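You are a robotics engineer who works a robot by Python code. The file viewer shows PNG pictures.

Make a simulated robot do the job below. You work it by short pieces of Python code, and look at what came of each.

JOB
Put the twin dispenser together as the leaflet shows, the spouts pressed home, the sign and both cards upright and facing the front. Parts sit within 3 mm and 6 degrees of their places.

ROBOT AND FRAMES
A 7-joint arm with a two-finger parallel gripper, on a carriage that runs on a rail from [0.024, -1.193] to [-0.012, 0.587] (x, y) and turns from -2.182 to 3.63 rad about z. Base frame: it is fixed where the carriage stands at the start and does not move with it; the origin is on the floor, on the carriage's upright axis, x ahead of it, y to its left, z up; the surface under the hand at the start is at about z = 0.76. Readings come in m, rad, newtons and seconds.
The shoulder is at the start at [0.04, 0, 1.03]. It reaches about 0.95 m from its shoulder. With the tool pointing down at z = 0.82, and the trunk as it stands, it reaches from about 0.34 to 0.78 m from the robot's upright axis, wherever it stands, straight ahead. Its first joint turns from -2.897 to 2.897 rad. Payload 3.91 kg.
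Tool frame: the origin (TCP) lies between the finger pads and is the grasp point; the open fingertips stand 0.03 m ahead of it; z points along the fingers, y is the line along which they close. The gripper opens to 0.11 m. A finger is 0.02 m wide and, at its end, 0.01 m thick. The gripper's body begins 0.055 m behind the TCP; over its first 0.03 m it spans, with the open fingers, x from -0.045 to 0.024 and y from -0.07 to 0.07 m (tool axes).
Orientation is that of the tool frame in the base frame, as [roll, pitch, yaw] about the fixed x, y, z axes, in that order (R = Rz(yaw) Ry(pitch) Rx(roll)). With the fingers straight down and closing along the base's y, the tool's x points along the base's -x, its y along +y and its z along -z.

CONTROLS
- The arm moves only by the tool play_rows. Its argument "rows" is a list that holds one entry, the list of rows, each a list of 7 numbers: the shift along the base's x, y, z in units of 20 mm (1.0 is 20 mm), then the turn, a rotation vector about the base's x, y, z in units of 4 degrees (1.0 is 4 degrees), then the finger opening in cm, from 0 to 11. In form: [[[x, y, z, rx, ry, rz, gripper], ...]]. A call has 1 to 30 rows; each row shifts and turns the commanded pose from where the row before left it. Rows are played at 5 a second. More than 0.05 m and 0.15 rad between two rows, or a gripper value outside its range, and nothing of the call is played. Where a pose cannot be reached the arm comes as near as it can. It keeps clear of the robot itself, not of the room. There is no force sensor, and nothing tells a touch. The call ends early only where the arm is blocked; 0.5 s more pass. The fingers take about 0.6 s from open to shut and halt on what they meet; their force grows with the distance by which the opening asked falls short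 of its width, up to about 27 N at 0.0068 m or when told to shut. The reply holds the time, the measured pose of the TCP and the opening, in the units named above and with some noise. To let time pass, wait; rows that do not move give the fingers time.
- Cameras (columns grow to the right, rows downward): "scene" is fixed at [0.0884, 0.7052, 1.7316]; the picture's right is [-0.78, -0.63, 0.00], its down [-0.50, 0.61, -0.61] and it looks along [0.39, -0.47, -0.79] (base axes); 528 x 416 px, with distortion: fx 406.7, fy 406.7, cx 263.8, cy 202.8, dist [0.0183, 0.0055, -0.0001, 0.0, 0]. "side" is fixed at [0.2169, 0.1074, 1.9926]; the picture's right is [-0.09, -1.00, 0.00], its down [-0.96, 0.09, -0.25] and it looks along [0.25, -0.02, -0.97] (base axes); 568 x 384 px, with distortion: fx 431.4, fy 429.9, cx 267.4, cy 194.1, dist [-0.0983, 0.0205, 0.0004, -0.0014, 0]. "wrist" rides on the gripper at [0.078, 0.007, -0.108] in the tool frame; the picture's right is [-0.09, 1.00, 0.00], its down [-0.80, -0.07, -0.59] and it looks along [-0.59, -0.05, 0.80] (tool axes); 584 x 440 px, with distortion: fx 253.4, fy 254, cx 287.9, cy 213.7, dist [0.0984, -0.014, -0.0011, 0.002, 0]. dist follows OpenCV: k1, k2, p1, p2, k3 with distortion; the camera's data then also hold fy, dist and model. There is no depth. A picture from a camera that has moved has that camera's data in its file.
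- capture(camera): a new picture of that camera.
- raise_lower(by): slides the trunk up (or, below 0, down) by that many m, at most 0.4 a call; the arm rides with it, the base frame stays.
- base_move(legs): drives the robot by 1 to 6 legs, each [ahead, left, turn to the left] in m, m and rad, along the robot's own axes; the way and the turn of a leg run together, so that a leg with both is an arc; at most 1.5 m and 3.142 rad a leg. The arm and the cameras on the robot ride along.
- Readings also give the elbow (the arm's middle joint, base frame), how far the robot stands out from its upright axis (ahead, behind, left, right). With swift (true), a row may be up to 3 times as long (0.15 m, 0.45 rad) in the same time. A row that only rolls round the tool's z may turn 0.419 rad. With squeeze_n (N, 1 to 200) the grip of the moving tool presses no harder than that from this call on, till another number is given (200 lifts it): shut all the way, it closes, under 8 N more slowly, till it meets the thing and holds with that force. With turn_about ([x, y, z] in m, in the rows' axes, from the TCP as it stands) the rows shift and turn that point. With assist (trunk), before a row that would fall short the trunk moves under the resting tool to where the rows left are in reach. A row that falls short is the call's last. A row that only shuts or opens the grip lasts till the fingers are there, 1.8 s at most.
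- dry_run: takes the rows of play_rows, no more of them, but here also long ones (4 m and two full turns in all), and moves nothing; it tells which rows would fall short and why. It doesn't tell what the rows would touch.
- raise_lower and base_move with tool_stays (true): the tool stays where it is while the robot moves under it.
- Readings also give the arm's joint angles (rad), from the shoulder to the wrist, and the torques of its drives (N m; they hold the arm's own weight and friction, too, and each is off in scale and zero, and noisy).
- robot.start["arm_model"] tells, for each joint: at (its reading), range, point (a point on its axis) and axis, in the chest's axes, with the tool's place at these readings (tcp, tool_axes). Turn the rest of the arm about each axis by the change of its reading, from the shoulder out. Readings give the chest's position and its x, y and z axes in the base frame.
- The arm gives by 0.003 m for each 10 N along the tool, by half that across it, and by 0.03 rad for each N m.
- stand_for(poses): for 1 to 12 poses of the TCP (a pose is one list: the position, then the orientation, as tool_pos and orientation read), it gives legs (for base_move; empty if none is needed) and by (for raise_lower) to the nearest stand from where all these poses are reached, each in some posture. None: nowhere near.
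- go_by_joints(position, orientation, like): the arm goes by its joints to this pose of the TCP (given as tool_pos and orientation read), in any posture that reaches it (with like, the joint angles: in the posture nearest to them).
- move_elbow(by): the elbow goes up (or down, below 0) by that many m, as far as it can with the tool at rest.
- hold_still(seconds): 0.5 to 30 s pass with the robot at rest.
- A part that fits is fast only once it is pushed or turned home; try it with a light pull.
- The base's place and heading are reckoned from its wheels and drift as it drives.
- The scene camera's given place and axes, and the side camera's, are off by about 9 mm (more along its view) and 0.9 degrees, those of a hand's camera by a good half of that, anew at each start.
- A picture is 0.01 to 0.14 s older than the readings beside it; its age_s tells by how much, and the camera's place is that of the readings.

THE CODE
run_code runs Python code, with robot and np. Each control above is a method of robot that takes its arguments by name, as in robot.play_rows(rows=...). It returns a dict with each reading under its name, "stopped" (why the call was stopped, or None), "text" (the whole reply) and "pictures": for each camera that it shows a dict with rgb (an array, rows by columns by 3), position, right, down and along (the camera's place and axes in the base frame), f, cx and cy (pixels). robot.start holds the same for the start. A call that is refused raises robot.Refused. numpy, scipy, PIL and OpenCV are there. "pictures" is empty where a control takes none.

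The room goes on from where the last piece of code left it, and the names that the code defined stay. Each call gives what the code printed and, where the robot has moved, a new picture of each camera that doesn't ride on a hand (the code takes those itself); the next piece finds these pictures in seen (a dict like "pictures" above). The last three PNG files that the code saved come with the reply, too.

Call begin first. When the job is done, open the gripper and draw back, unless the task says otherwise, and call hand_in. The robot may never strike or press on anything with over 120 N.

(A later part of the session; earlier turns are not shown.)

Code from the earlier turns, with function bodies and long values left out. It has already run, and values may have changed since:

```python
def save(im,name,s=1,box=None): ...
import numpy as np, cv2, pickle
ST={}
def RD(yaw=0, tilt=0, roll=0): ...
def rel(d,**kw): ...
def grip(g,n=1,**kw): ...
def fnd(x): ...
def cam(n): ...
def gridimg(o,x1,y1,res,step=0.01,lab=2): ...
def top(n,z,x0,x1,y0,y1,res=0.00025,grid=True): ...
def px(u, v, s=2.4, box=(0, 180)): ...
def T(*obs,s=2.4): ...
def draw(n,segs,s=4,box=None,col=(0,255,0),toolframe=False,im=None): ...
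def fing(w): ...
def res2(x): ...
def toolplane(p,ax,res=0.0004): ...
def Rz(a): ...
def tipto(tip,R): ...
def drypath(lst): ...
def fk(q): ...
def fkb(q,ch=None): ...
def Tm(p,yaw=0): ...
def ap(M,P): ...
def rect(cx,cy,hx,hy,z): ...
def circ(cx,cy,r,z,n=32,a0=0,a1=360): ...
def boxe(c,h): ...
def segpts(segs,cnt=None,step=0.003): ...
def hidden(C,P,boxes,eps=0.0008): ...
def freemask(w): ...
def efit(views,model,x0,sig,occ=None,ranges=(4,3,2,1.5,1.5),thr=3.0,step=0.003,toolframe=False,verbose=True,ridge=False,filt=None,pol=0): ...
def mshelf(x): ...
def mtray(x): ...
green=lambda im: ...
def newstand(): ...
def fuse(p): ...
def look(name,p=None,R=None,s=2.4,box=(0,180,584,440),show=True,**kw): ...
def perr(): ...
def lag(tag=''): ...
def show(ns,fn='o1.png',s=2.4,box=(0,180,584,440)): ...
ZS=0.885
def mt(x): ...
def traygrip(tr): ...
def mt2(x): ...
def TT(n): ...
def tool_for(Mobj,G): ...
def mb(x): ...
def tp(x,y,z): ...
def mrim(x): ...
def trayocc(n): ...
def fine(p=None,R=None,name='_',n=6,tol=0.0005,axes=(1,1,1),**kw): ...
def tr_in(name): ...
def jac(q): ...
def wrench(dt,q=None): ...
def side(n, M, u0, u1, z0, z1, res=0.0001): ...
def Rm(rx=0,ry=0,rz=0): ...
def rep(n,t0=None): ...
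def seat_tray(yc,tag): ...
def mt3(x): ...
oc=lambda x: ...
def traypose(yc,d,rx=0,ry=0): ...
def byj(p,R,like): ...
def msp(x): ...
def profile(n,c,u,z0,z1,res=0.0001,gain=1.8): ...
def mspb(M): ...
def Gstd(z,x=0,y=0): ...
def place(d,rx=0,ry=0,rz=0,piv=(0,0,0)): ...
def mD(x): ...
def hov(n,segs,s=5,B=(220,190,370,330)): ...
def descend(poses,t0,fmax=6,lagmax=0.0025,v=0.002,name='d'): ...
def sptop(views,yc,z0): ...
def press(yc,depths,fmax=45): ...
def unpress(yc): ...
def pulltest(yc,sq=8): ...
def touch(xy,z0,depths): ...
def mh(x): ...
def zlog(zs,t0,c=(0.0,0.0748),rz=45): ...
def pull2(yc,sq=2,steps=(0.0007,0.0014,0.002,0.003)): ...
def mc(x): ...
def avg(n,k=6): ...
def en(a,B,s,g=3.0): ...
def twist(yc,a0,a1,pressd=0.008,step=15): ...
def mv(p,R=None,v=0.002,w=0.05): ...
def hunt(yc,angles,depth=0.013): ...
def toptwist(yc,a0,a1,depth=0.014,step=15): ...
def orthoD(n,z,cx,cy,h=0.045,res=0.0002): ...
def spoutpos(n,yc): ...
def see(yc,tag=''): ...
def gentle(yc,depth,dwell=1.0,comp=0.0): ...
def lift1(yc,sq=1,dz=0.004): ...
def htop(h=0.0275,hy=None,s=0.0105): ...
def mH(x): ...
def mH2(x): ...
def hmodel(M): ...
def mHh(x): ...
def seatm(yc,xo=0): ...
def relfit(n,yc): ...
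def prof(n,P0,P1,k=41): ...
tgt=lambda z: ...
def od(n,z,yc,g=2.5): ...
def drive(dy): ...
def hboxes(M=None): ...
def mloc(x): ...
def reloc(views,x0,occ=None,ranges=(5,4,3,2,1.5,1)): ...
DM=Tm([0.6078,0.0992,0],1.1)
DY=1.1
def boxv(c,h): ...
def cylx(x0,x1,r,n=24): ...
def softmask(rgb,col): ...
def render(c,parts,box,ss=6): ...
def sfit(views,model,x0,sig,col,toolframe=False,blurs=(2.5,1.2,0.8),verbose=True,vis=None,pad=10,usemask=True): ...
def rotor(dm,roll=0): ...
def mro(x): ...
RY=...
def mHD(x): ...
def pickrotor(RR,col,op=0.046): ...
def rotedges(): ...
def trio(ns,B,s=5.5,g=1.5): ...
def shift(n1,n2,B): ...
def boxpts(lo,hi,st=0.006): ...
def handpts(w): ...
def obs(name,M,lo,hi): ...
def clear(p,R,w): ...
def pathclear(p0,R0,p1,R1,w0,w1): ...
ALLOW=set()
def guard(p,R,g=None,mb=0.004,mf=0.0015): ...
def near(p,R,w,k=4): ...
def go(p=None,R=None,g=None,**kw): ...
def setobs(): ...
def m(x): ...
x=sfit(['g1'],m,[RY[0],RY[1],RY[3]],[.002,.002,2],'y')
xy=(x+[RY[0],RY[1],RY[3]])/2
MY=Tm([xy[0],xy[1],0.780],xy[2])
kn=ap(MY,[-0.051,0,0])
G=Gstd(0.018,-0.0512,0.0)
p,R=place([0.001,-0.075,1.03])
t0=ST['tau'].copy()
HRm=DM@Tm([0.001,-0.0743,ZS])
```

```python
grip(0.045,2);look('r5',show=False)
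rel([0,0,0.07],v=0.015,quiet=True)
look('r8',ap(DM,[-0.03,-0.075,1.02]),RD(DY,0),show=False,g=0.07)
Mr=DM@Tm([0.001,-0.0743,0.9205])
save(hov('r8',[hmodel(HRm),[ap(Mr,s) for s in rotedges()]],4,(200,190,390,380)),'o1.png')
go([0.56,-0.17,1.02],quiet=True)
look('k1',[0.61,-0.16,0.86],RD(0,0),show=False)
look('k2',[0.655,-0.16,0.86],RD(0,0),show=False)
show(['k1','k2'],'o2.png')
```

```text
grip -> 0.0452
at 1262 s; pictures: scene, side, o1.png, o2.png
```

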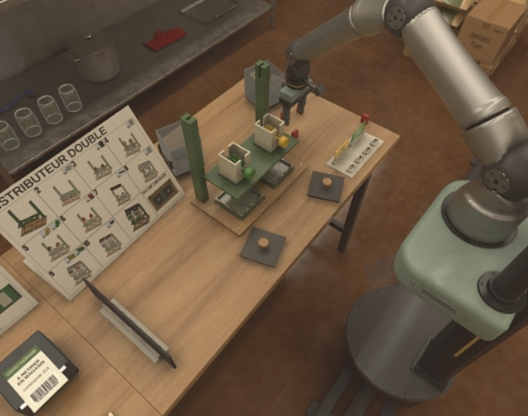

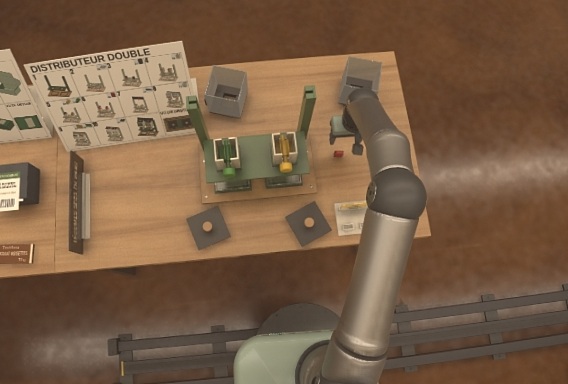

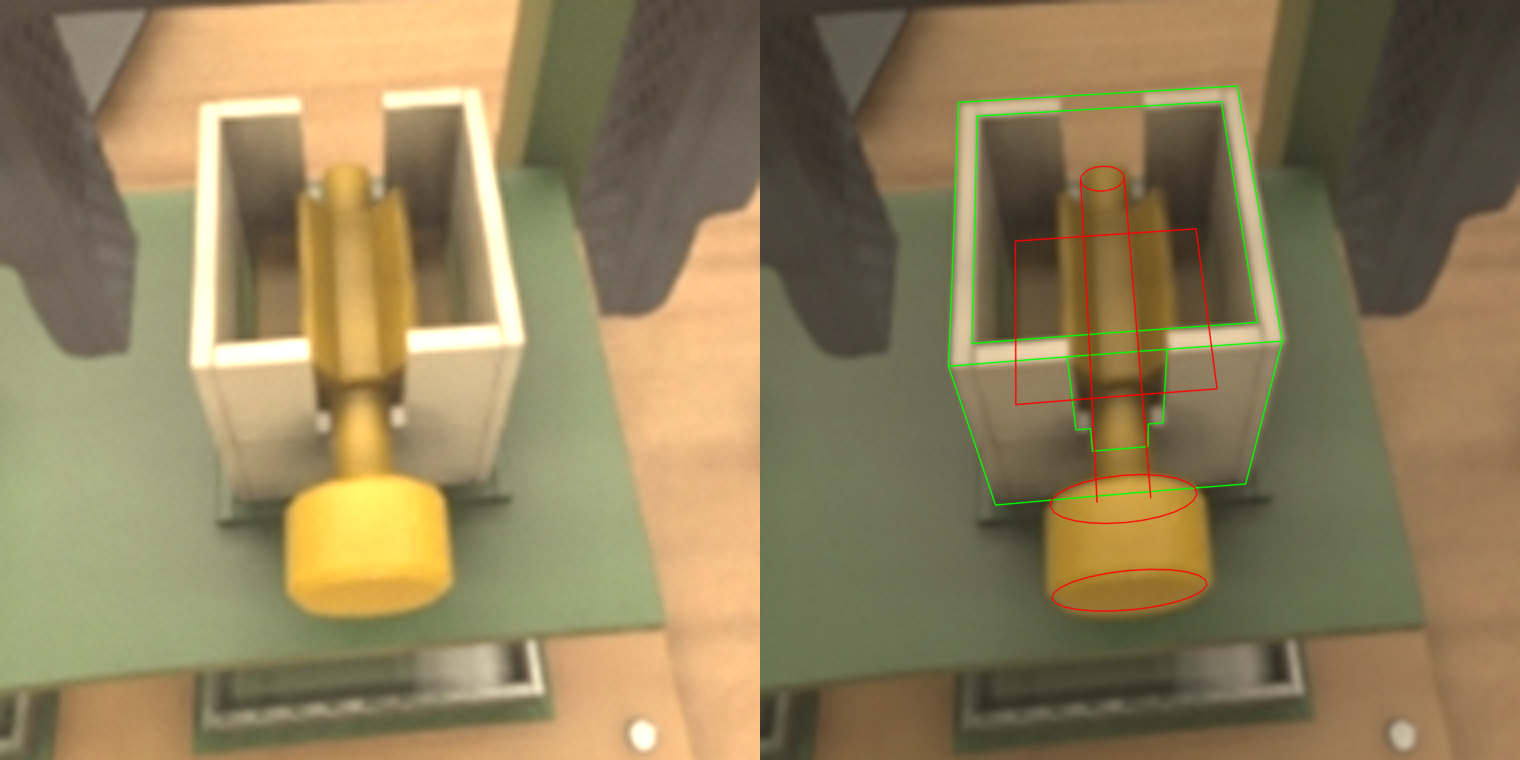

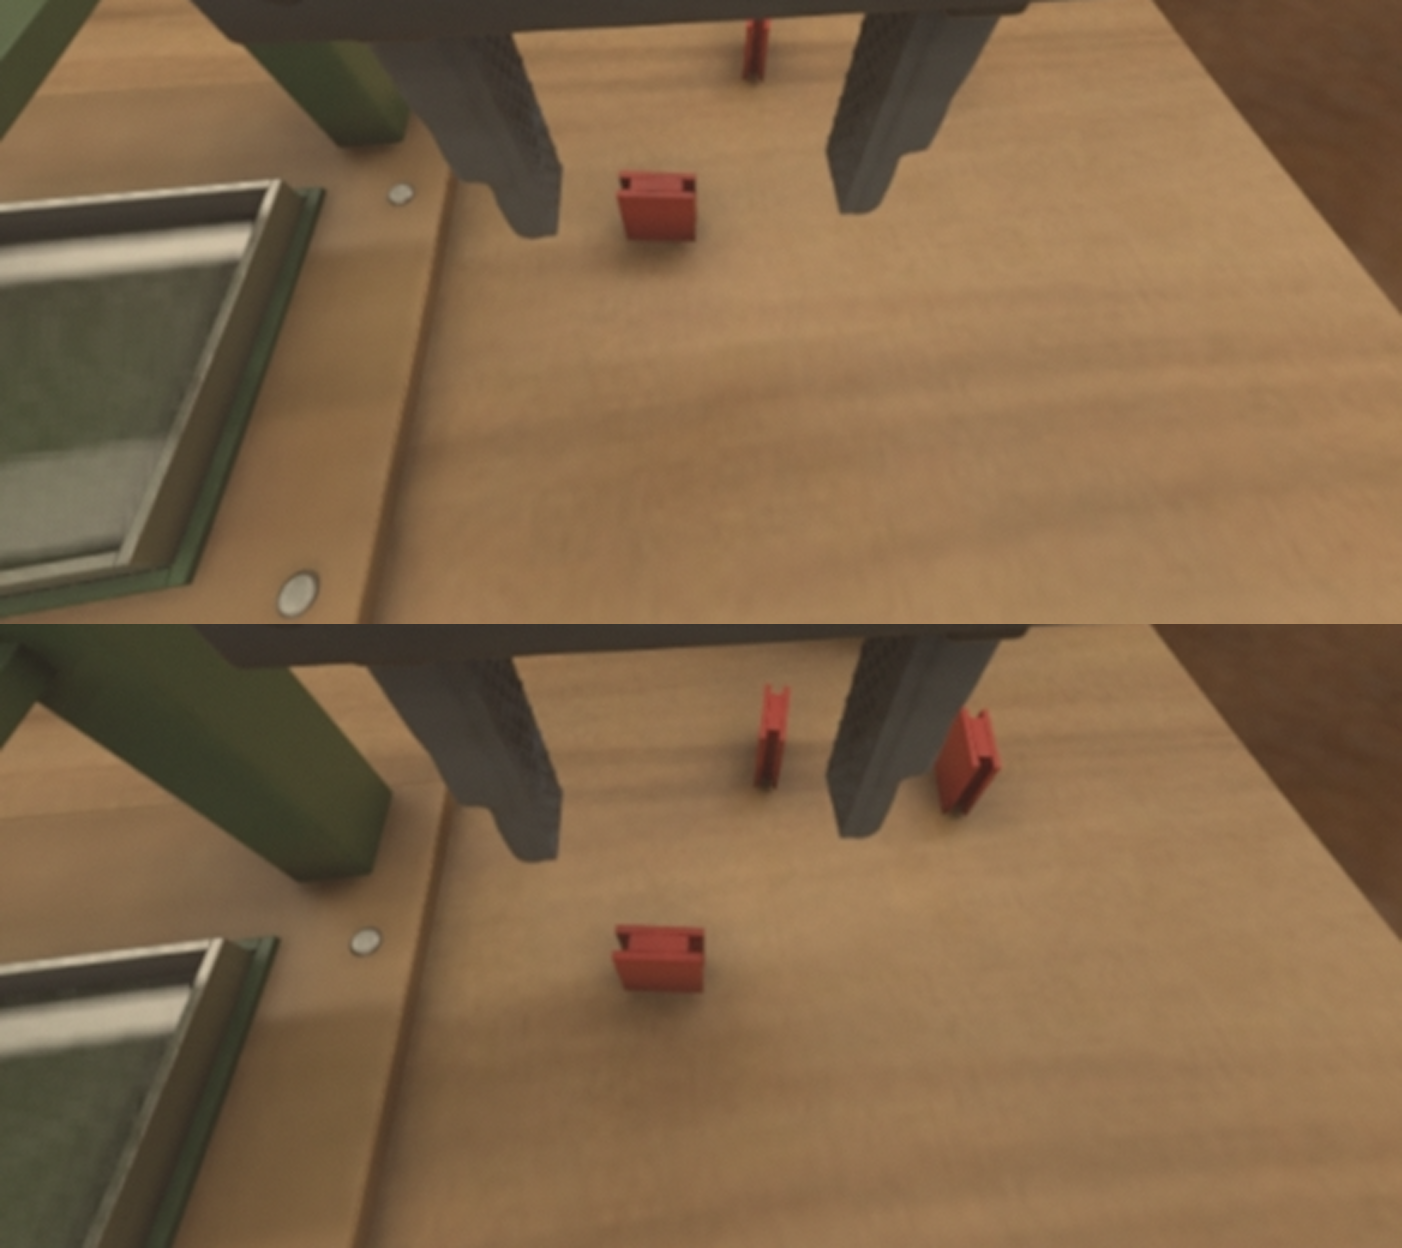

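```python
look('k3',[0.68,-0.155,0.835],RD(0,0),show=False);avg('k3',4)
look('k4',[0.69,-0.195,0.835],RD(0,12),show=False);avg('k4',4)
look('k5',[0.68,-0.255,0.835],RD(0,12),show=False);avg('k5',4)
look('k6',[0.63,-0.16,0.835],RD(0,20),show=False);avg('k6',4)
show(['k3','k4'],'o1.png');show(['k5','k6'],'o2.png')
```

```text
at 1268 s; pictures: scene, side, o1.png, o2.png
```

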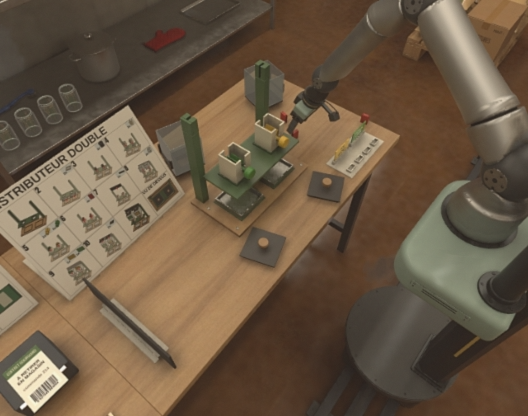

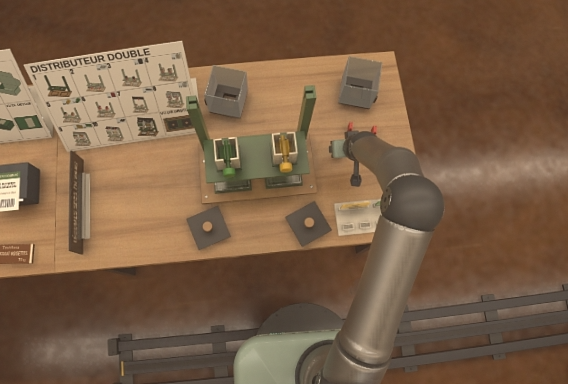

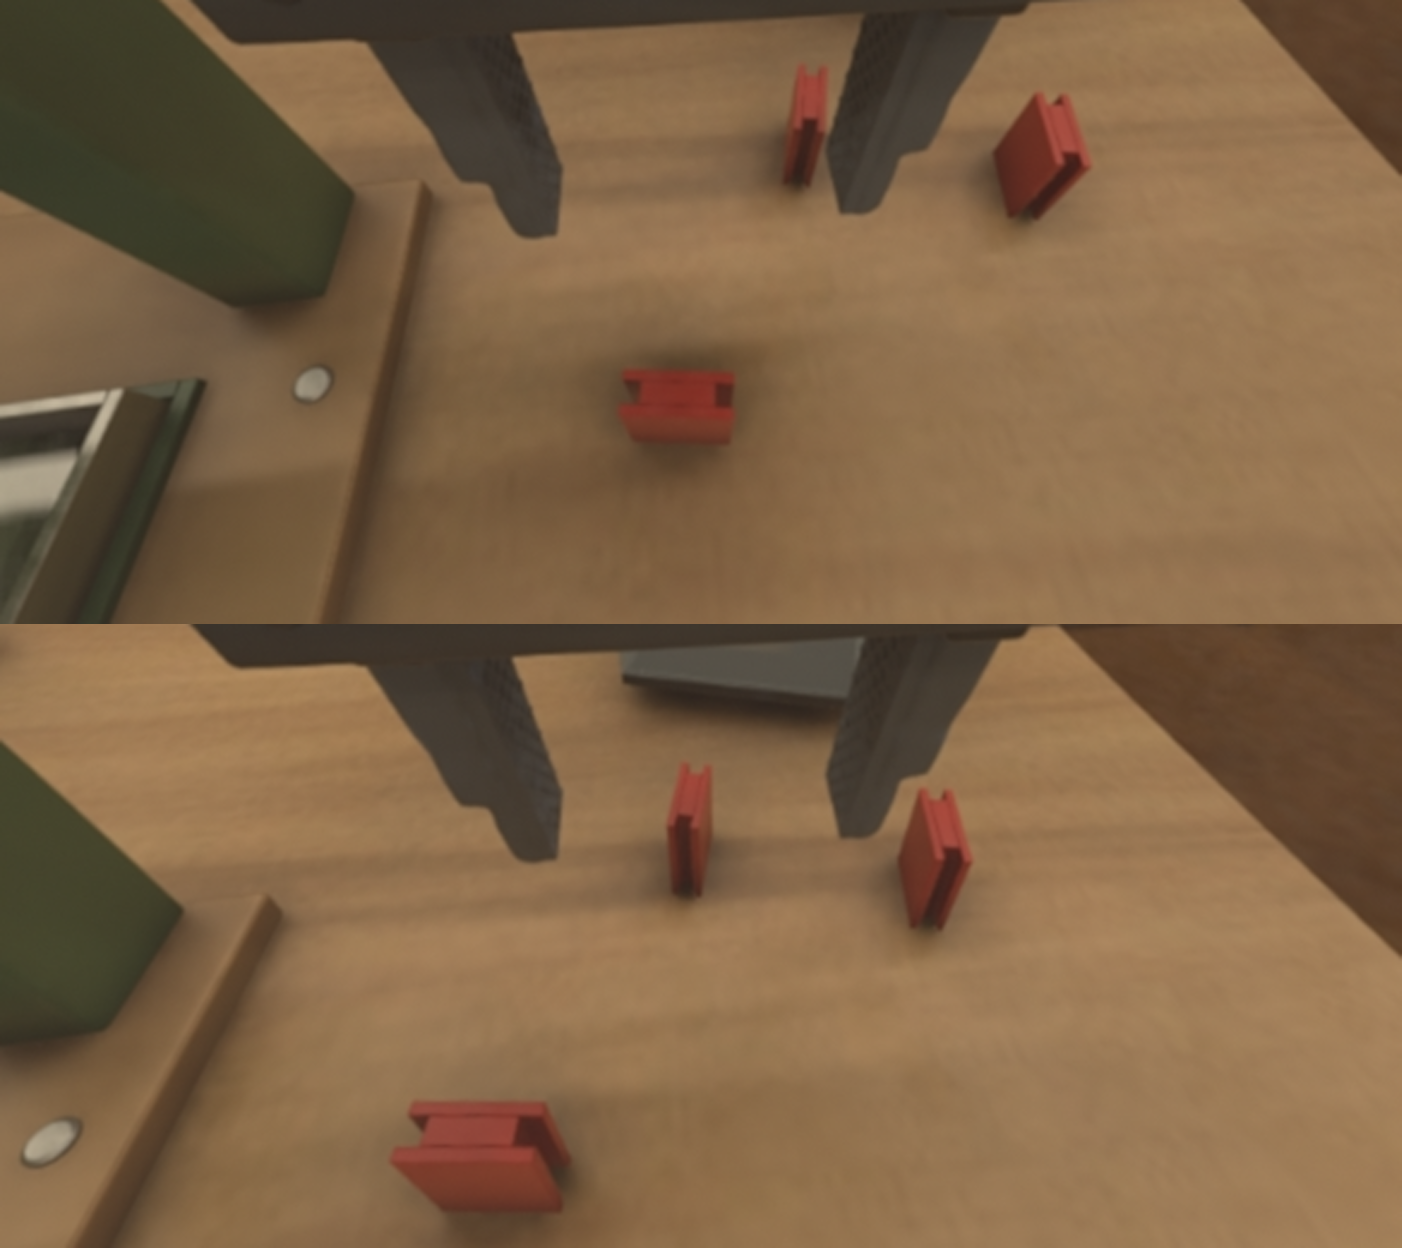

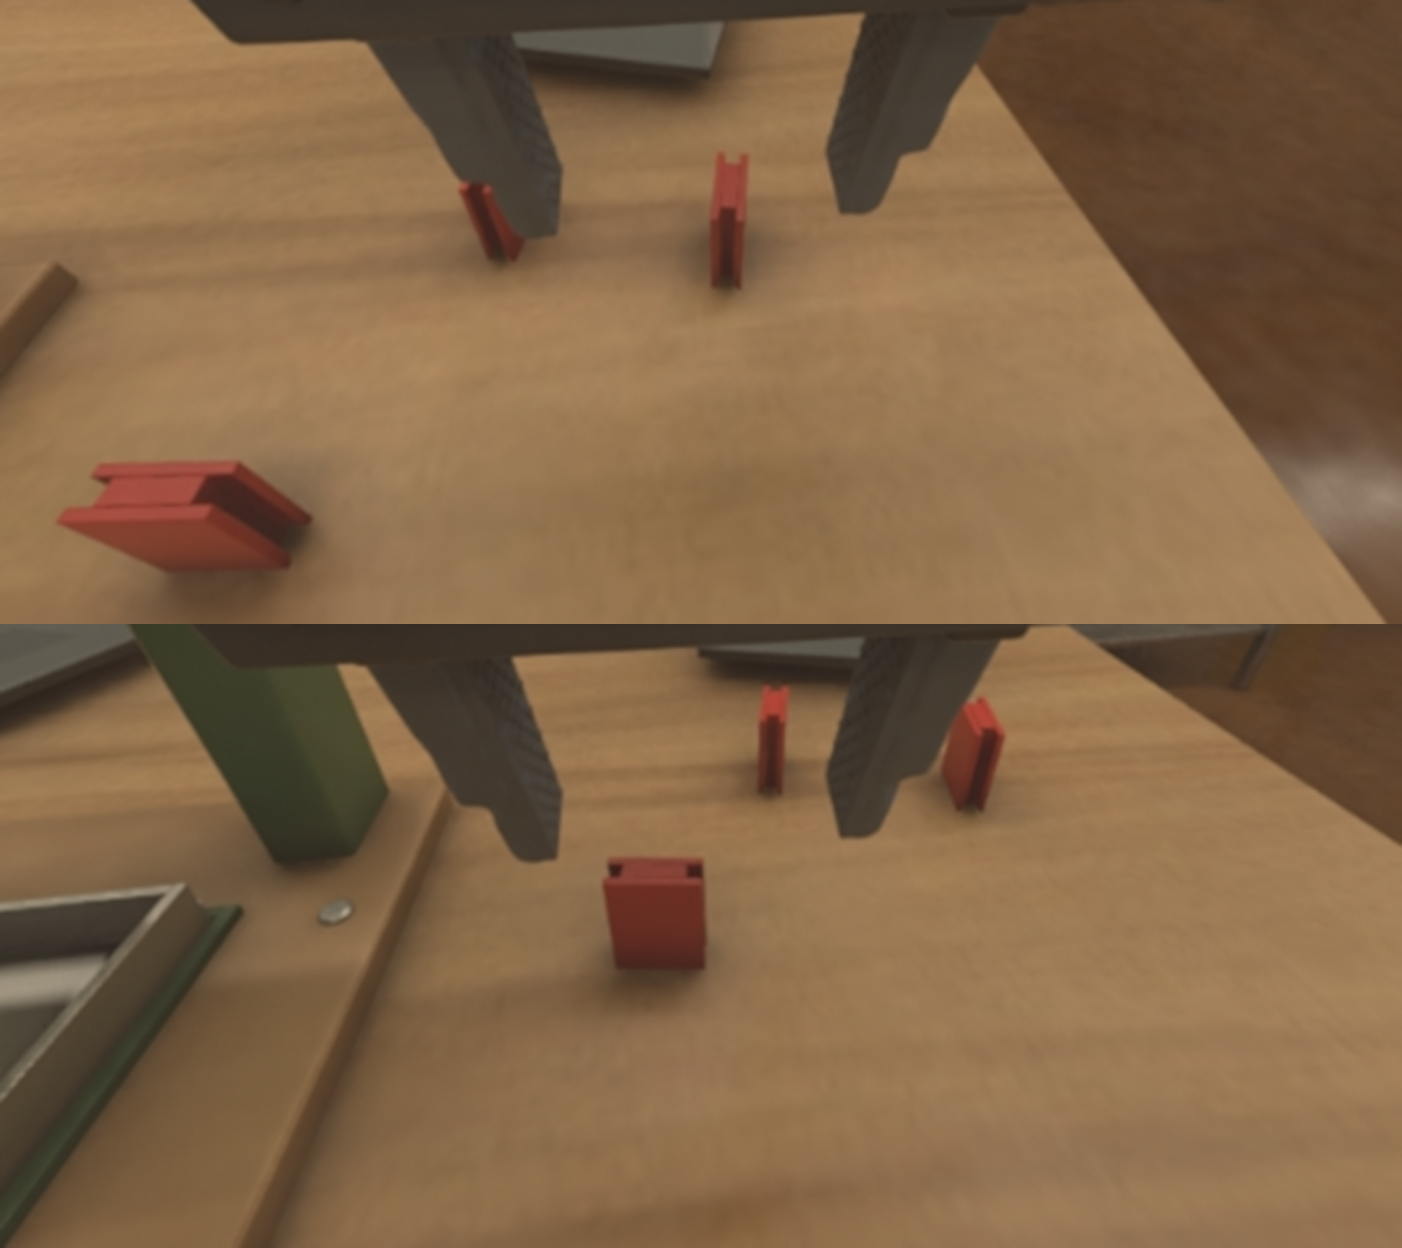

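```python
def keyparts(d):
    W,Tk,tp,Ww,H=d
    return [boxv((0,s*(Tk-tp)/2,H/2),(W/2,tp/2,H/2)) for s in(1,-1)]+[boxv((0,0,H/2),(Ww/2,Tk/2-tp/2,H/2))]
def keyedges(d):
    W,Tk,tp,Ww,H=d;a,b,c,e=W/2,Tk/2,Tk/2-tp,Ww/2
    o=[(a,b),(-a,b),(-a,c),(-e,c),(-e,-c),(-a,-c),(-a,-b),(a,-b),(a,-c),(e,-c),(e,c),(a,c),(a,b)]
    return [np.array([(*q,z) for q in o]) for z in(0,H)]+[np.array([(sx*a,sy*b,0),(sx*a,sy*b,H)]) for sx in(1,-1) for sy in(1,-1)]
c=T(('k4',470,1130-624),('k6',655,869-624),('k3',677,391))
mk=lambda x:[ap(Tm([x[0],x[1],0.76],x[2]),p) for p in keyparts(x[3:])]
K1=sfit(['k2','k3','k4','k5','k6'],mk,[c[0],c[1],85,0.026,0.011,0.0025,0.0165,0.035],[.002,.002,3,.002,.001,.0007,.001,.002],'r',vis='o1.png')
def keyloc(views,x0,vis=None): return sfit(views,lambda x:[ap(Tm([x[0],x[1],0.76],x[2]),p) for p in keyparts(KD)],x0,[.002,.002,4],'r',vis=vis)
save(np.hstack([top(n,0.76+K1[7],c[0]-0.015,c[0]+0.015,c[1]-0.02,c[1]+0.02,0.00008) for n in('k3','k4','k5')]),'o2.png')
```

```text
[ 0.6355 -0.1477  0.7955] [(-0.8, 1.2), (1.0, -0.0), (-0.7, -0.8)]
sfit [ 0.6358 -0.147  84.4256  0.0247  0.008   0.0008  0.0152  0.0347] views 5 rms 0.166
at 1268 s; pictures: o1.png, o2.png
```

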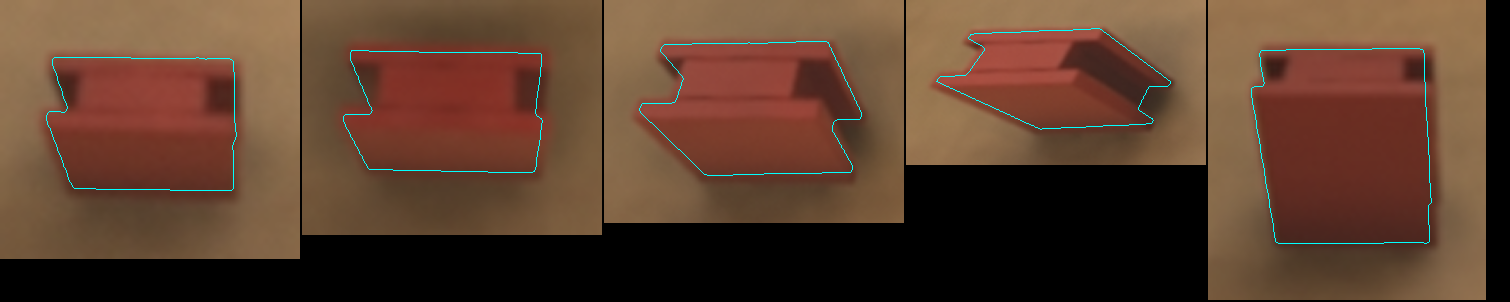

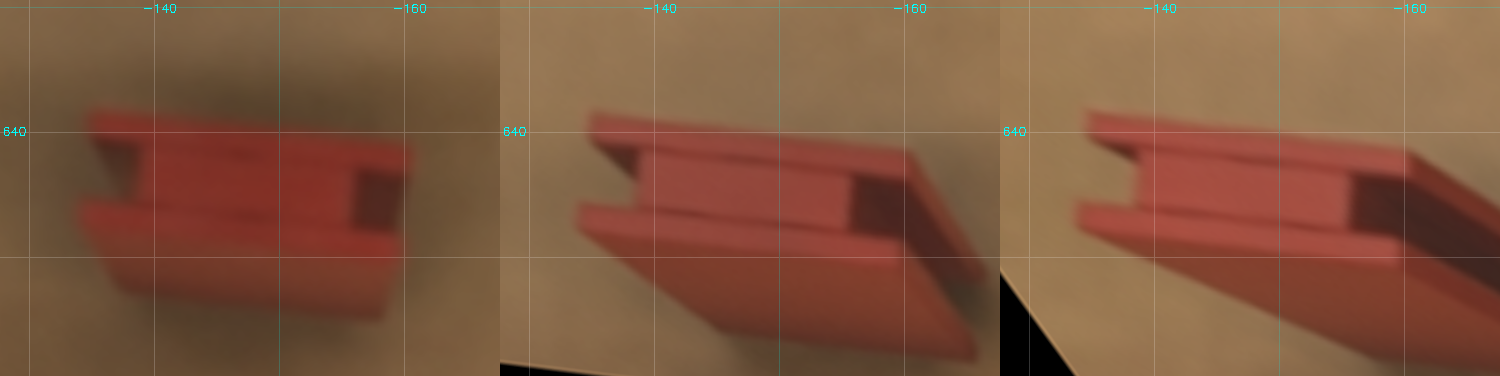

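```python
KD=(0.026,0.009,0.002,0.017,0.035)
def keysil(d=KD):
    W,Tk,tp,Ww,H=d
    return [rect(0,0,W/2,Tk/2,0),rect(0,0,W/2,Tk/2,H)]+[np.array([(sx*W/2,sy*Tk/2,0),(sx*W/2,sy*Tk/2,H)]) for sx in(1,-1) for sy in(1,-1)]
def keyfit(views,x0,sig=(.001,.001,2),**kw):
    M=lambda x:Tm([x[0],x[1],0.76],x[2])
    return efit(views,lambda x:[ap(M(x),s) for s in keysil()],x0,sig,occ=lambda x:[(M(x)@Tm([0,0,KD[4]/2]),(KD[0]/2,KD[1]/2,KD[4]/2))],ranges=(2,1.5,1),step=0.002,**kw)
c2=T(('k4',693,792-624),('k3',812,93),('k6',775,702-624));c3=T(('k4',944,825-624),('k3',1062,129),('k5',730,185))
K2=keyloc(['k2','k3','k4','k6'],[c2[0],c2[1],-12]);K3=keyloc(['k3','k4','k5','k2'],[c3[0],c3[1],-8])
K1=keyfit(['k2','k3','k4','k5','k6'],K1[:3]);K2=keyfit(['k2','k3','k4','k6'],K2);K3=keyfit(['k3','k4','k5','k2'],K3)
segs=[ap(Tm([k[0],k[1],0.76],k[2]),s) for k in(K1,K2,K3) for s in keyedges(KD)]
save(draw('k4',segs,5,(150,220,430,435)),'o1.png')
for yw,dy in((90,0.075),(-90,-0.075)):
    for dx in(-0.027,0.029):
        R=RD(DY+yw,10);p=tipto(ap(DM,[dx,dy,0.95]),R);near(p,R,0.02)
p0=np.array([0.56,-0.15,1.05])
drypath([(p0,RD(0,10)),(ap(DM,[-0.05,0.06,1.06]),RD(DY+90,20)),(ap(DM,[0.029,0.06,0.98]),RD(DY+90,10))])
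drypath([(p0,RD(0,10)),(ap(DM,[-0.05,-0.06,1.06]),RD(DY-90,20)),(ap(DM,[0.029,-0.06,0.98]),RD(DY-90,10))])
```

```text
[ 0.719  -0.1944  0.794 ] [(-0.0, 0.9), (-0.3, -0.6), (0.3, -0.2)]
[ 0.6999 -0.2652  0.7943] [(-0.2, 0.8), (0.2, -0.4), (0.0, -0.3)]
sfit [  0.7194  -0.1938 -12.2058] views 4 rms 0.192
sfit [  0.7011  -0.2654 -10.8485] views 4 rms 0.163
fit [ 0.6353 -0.1473 83.6702] n [102, 74, 81, 90, 83] med px 0.34
fit [  0.7172  -0.1934 -12.7557] n [91, 70, 89, 94] med px 0.37
fit [ 0.7002 -0.265  -9.9577] n [83, 73, 98, 47] med px 0.27
{'f:houL': np.float64(-14.7), 'b:postL': np.float64(28.9), 'f:shelf': np.float64(59.3), 'b:houL': np.float64(67.1)}
{'f:houL': np.float64(-14.7), 'b:postL': np.float64(14.3), 'f:postL': np.float64(34.9), 'b:postR': np.float64(59.0)}
{'f:houR': np.float64(-14.7), 'b:postR': np.float64(28.9), 'f:shelf': np.float64(59.3), 'b:houR': np.float64(67.1)}
{'f:houR': np.float64(-14.7), 'b:postR': np.float64(14.3), 'f:postR': np.float64(34.9), 'b:postL': np.float64(59.0)}
[3, 10, 12] every row is in reach
[3, 10, 12] every row is in reach
at 1268 s; pictures: scene, side, o1.png
```

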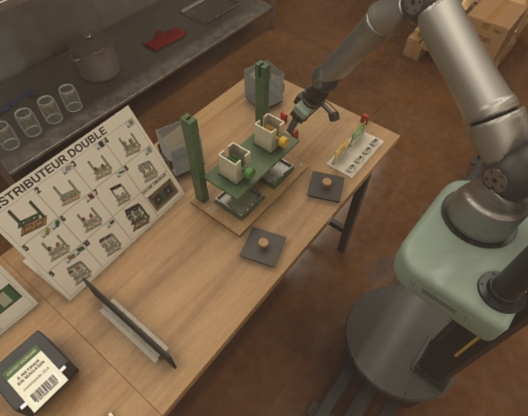

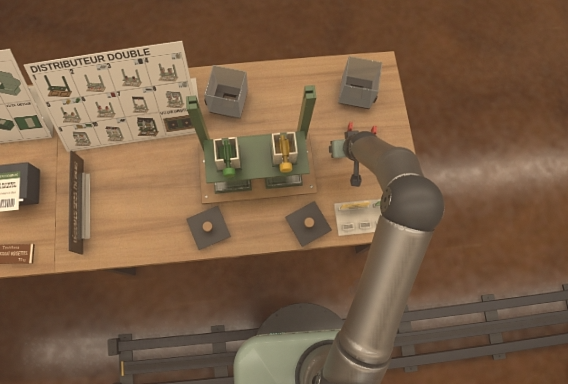

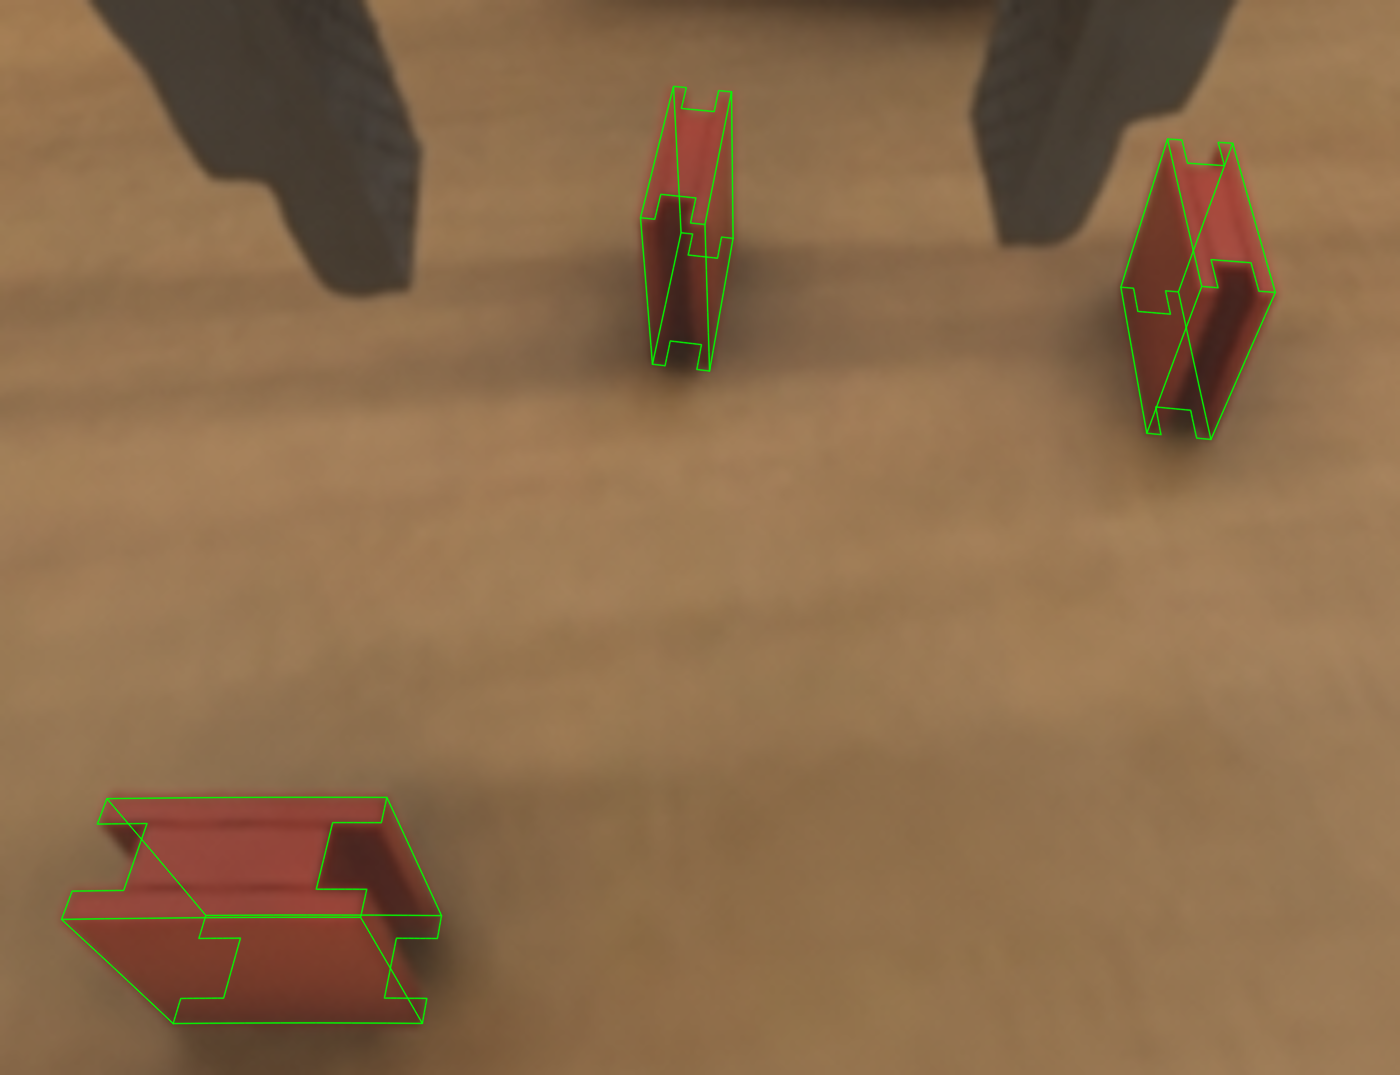

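```python
def pickkey(K,tilt=10,op=0.03,zt=0.022):
    global G
    R=RD(K[2],tilt);P=lambda K,dz:tipto([K[0],K[1],0.76+zt+dz],RD(K[2],tilt))
    if ST['cp'][2]<0.87: go([ST['cp'][0],ST['cp'][1],0.87],quiet=True,g=op)
    q=P(K,0.06);go([q[0],q[1],max(q[2],ST['cp'][2])],R,g=op,quiet=True)
    look('g0',P(K,0.05),R,show=False,v=0.02)
    fine(P(K,0.022),R,'g1',v=0.01,n=2,tol=0.0008);avg('g1',3)
    K=keyfit(['g0','g1'],K,sig=(.001,.001,0.5));R=RD(K[2],tilt)
    fine(P(K,0.0),R,'g2',v=0.006,n=3);avg('g2',3)
    grip(0.0,1,squeeze_n=14);look('g3',show=False);lag()
    G=np.linalg.inv(TT('g3'))@Tm([K[0],K[1],0.76],K[2])
    rel([0,0,0.04],v=0.008,quiet=True);look('g4',show=False);avg('g4',4)
    Gn=np.linalg.inv(np.block([[R,P(K,0)[:,None]],[np.zeros((1,3)),np.ones((1,1))]]))@Tm([K[0],K[1],0.76],K[2])
    print('G',G[:3,3].round(4),'nominal',Gn[:3,3].round(4))
    Gn[0,3]=G[0,3];Gn[2,3]=G[2,3];G=Gn
    save(np.vstack([hov(n,[[ap(M,s) for s in keyedges(KD)]],7,(240,225,345,300)) for n,M in(('g2',Tm([K[0],K[1],0.76],K[2])),('g4',TT('g4')@G))]),'o1.png')
    return K
K3=pickkey(K3)
```

```text
fine g1 [ 0.6948 -0.264   0.834 ] off mm [-0.3  0.1  0.4] deg [-0.   -0.14  0.29] it 1 w 0.0298
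fit [ 0.6997 -0.2647 -9.2099] n [95, 97] med px 0.45
fine g2 [ 0.6944 -0.2637  0.8112] off mm [-0.2  0.2 -0.3] deg [-0.03 -0.06  0.02] it 1 w 0.0298
grip -> 0.0088
 at [ 0.6944 -0.2637  0.8113] off mm [-0.2  0.1 -0.2] deg [-0.03 -0.07  0.02] w 0.0088 tau [ -0.07 -26.21   1.07  -6.32   0.01  -0.13   0.02]
G [ 0.0036 -0.0001  0.0515] nominal [0.0038 0.     0.0517]
at 1281 s; pictures: scene, side, o1.png
```

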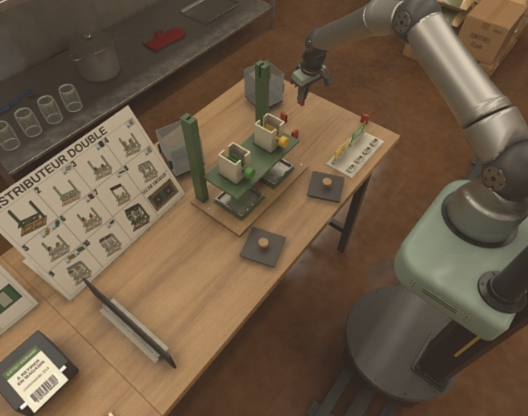

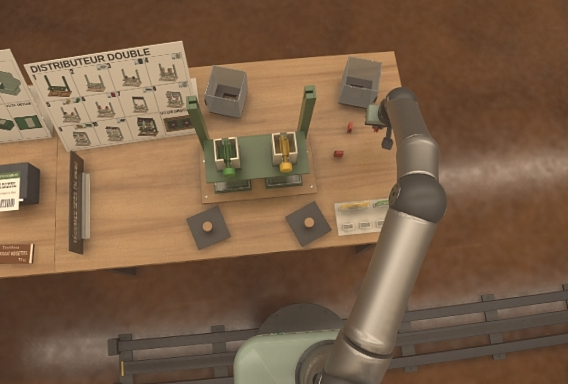

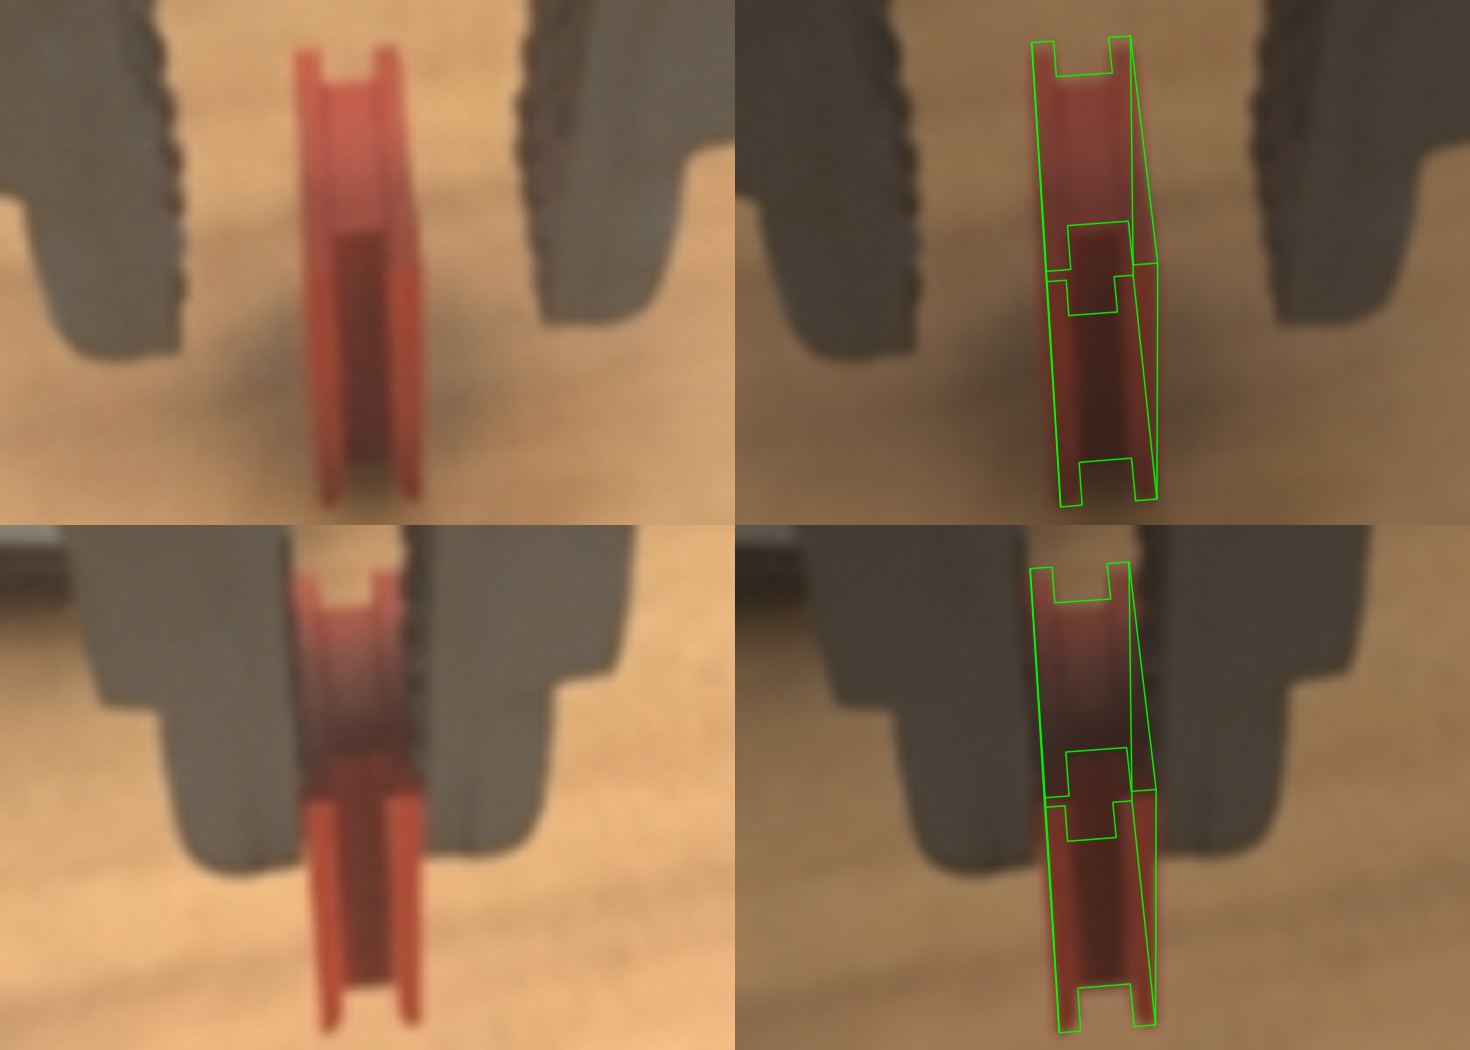

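```python
ZH=0.963
HP={'L':np.array([0.001,0.075,0.]),'R':np.array([0.001,-0.0743,0.])}
def slotM(h,fr,x=None):
    x=HP[h] if x is None else x
    return DM@Tm([x[0],x[1],ZH],x[2])@Tm([0.028*fr,0,0],90 if h=='L' else -90)
def kp(d,lean=0,yaw=0):
    # key pose in slot frame; lean>0 lowers the corner near the camera, turning about the web's near bottom corner
    piv=np.array([-0.0085,0,0]);return tool_for(SM@Tm(np.array(d,float)+piv)@Rm(0,0,yaw)@Rm(0,-lean,0)@Tm(-piv),G)
SM=slotM('R',-1)
ALLOW.update({'f:houR','f:houL'})
go([0.64,-0.25,0.95],quiet=True);go([0.55,-0.2,1.06],quiet=True)
p,R=kp([0,0,0.04]);go([0.53,p[1],p[2]+0.01],R,quiet=True)
fine(*kp([0,0,0.02]),'i0',n=2,v=0.015);avg('i0',3)
def hfit(views,h,x0=None,sig=(.002,.002,1.5),ranges=(3,2,1.5),held=True):
    x0=HP[h] if x0 is None else x0
    occ=(lambda x:[(TT(views[0])@G@Tm([0,0,0.0175]),(0.015,0.0065,0.0195))]) if held else None
    return efit(views,lambda x:[ap(DM@Tm([x[0],x[1],ZH],x[2]),s) for s in htop(0.028,s=0.011)],x0,sig,ridge=1,ranges=ranges,occ=occ,step=0.0015,thr=6)
def htopedges():
    o=[]
    for s in(1,-1): o.append(np.array([(0.03,0.009*s,0),(0.03,0.03*s,0),(-0.03,0.03*s,0),(-0.03,0.009*s,0),(-0.026,0.009*s,0),(-0.026,0.026*s,0),(0.026,0.026*s,0),(0.026,0.009*s,0),(0.03,0.009*s,0)]))
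    return o
def kov(n,h,x=None,s=4.5,B=(200,190,370,370)):
    x=HP[h] if x is None else x
    return hov(n,[[ap(DM@Tm([x[0],x[1],ZH],x[2]),q) for q in htopedges()],[ap(TT(n)@G,keyedges(KD)[0])]],s,B)
x=hfit(['i0'],'R')
save(kov('i0','R',x,3.3,(170,200,400,400)),'o1.png');print(ST['q'])
```

```text
fine i0 [0.5818 0.0307 1.0348] off mm [-0.3  0.9  0.5] deg [ 0.12  0.23 -0.26] it 1 w 0.0088
fit [ 0.0017 -0.075   0.1782] n [85] med px 0.3
[-0.257  0.585 -0.089  1.641 -0.148  0.955  1.81 ]
at 1291 s; pictures: scene, side, o1.png
```

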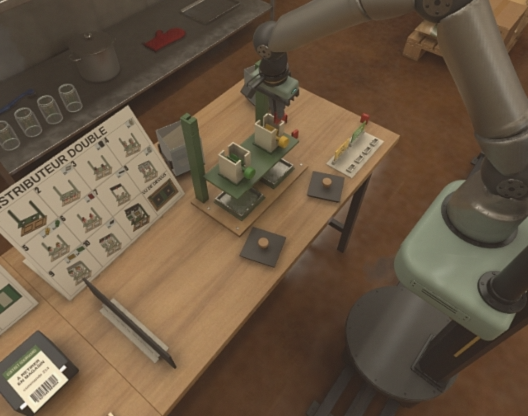

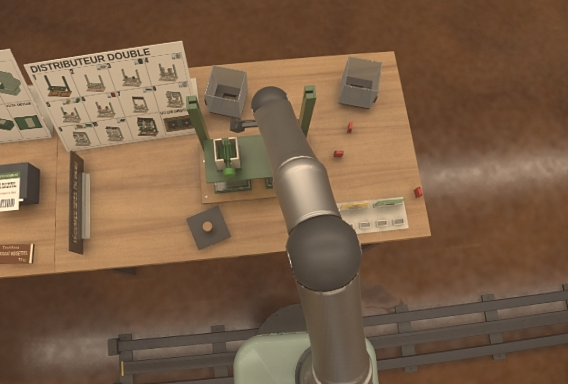

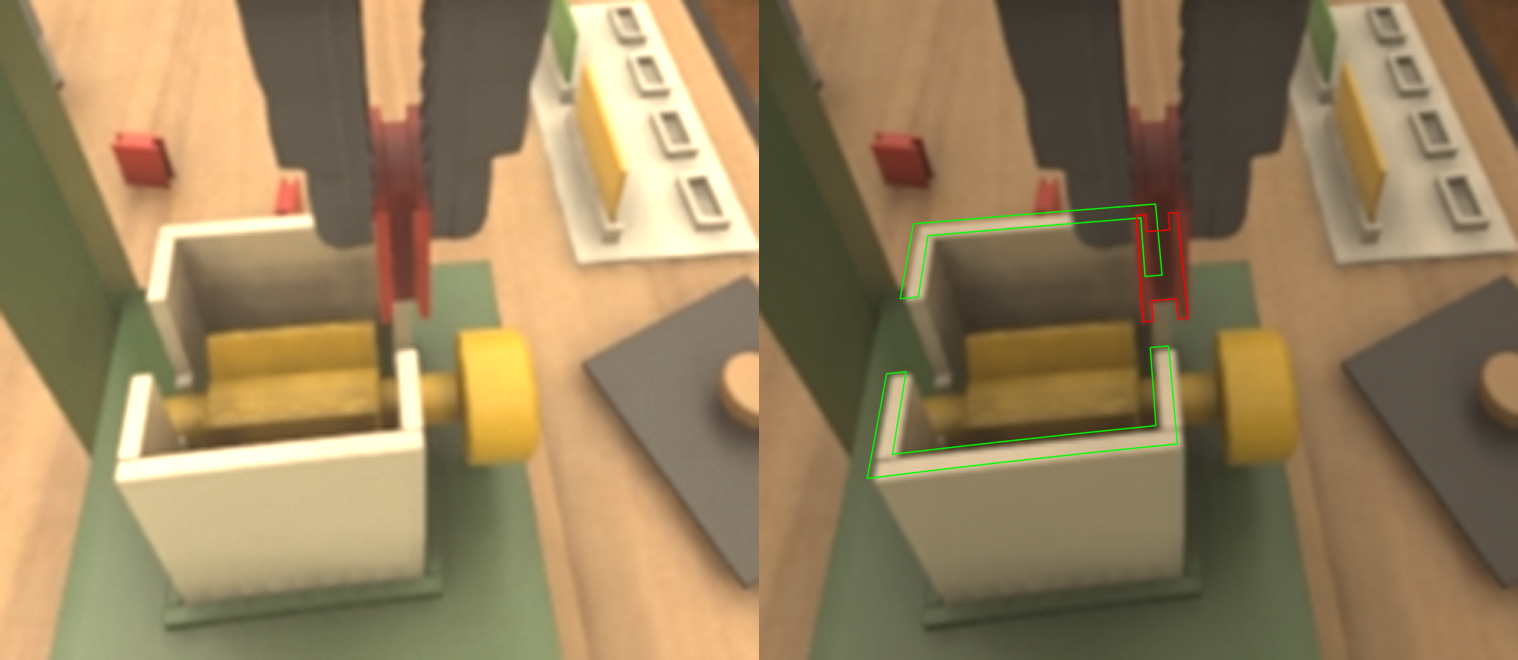

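```python
def htopedges():
    a=np.array([(0.03,0.009,0),(0.03,0.03,0),(-0.03,0.03,0),(-0.03,0.009,0),(-0.026,0.009,0),(-0.026,0.026,0),(0.026,0.026,0),(0.026,0.009,0),(0.03,0.009,0)])
    return [a,a*[-1,-1,1]]
def hfit(views,h,x0=None,sig=(.002,.002,1.5),ranges=(4,2.5,1.5,1.2),held=True,verbose=True):
    x0=HP[h] if x0 is None else x0
    occ=(lambda x:[(TT(views[0])@G@Tm([0,0,0.0175]),(0.0145,0.006,0.019))]) if held else None
    return efit(views,lambda x:[ap(DM@Tm([x[0],x[1],ZH],x[2]),s) for s in htopedges()],x0,sig,pol=POL,ranges=ranges,occ=occ,step=0.0015,thr=6,verbose=verbose)
for POL in(1,-1): x=hfit(['i0'],'R')
POL=-1;x=hfit(['i0'],'R')
save(kov('i0','R',x,5,(200,250,350,360)),'o1.png')
POL=1;x=hfit(['i0'],'R')
save(kov('i0','R',x,5,(200,250,350,360)),'o2.png')
```

```text
fit [ 0.0003 -0.0772 12.0658] n [44] med px 0.47
fit [ 0.0004 -0.0741 -0.154 ] n [201] med px 0.17
fit [ 0.0004 -0.0741 -0.154 ] n [201] med px 0.17
fit [ 0.0003 -0.0772 12.0658] n [44] med px 0.47
at 1291 s; pictures: o1.png, o2.png
```

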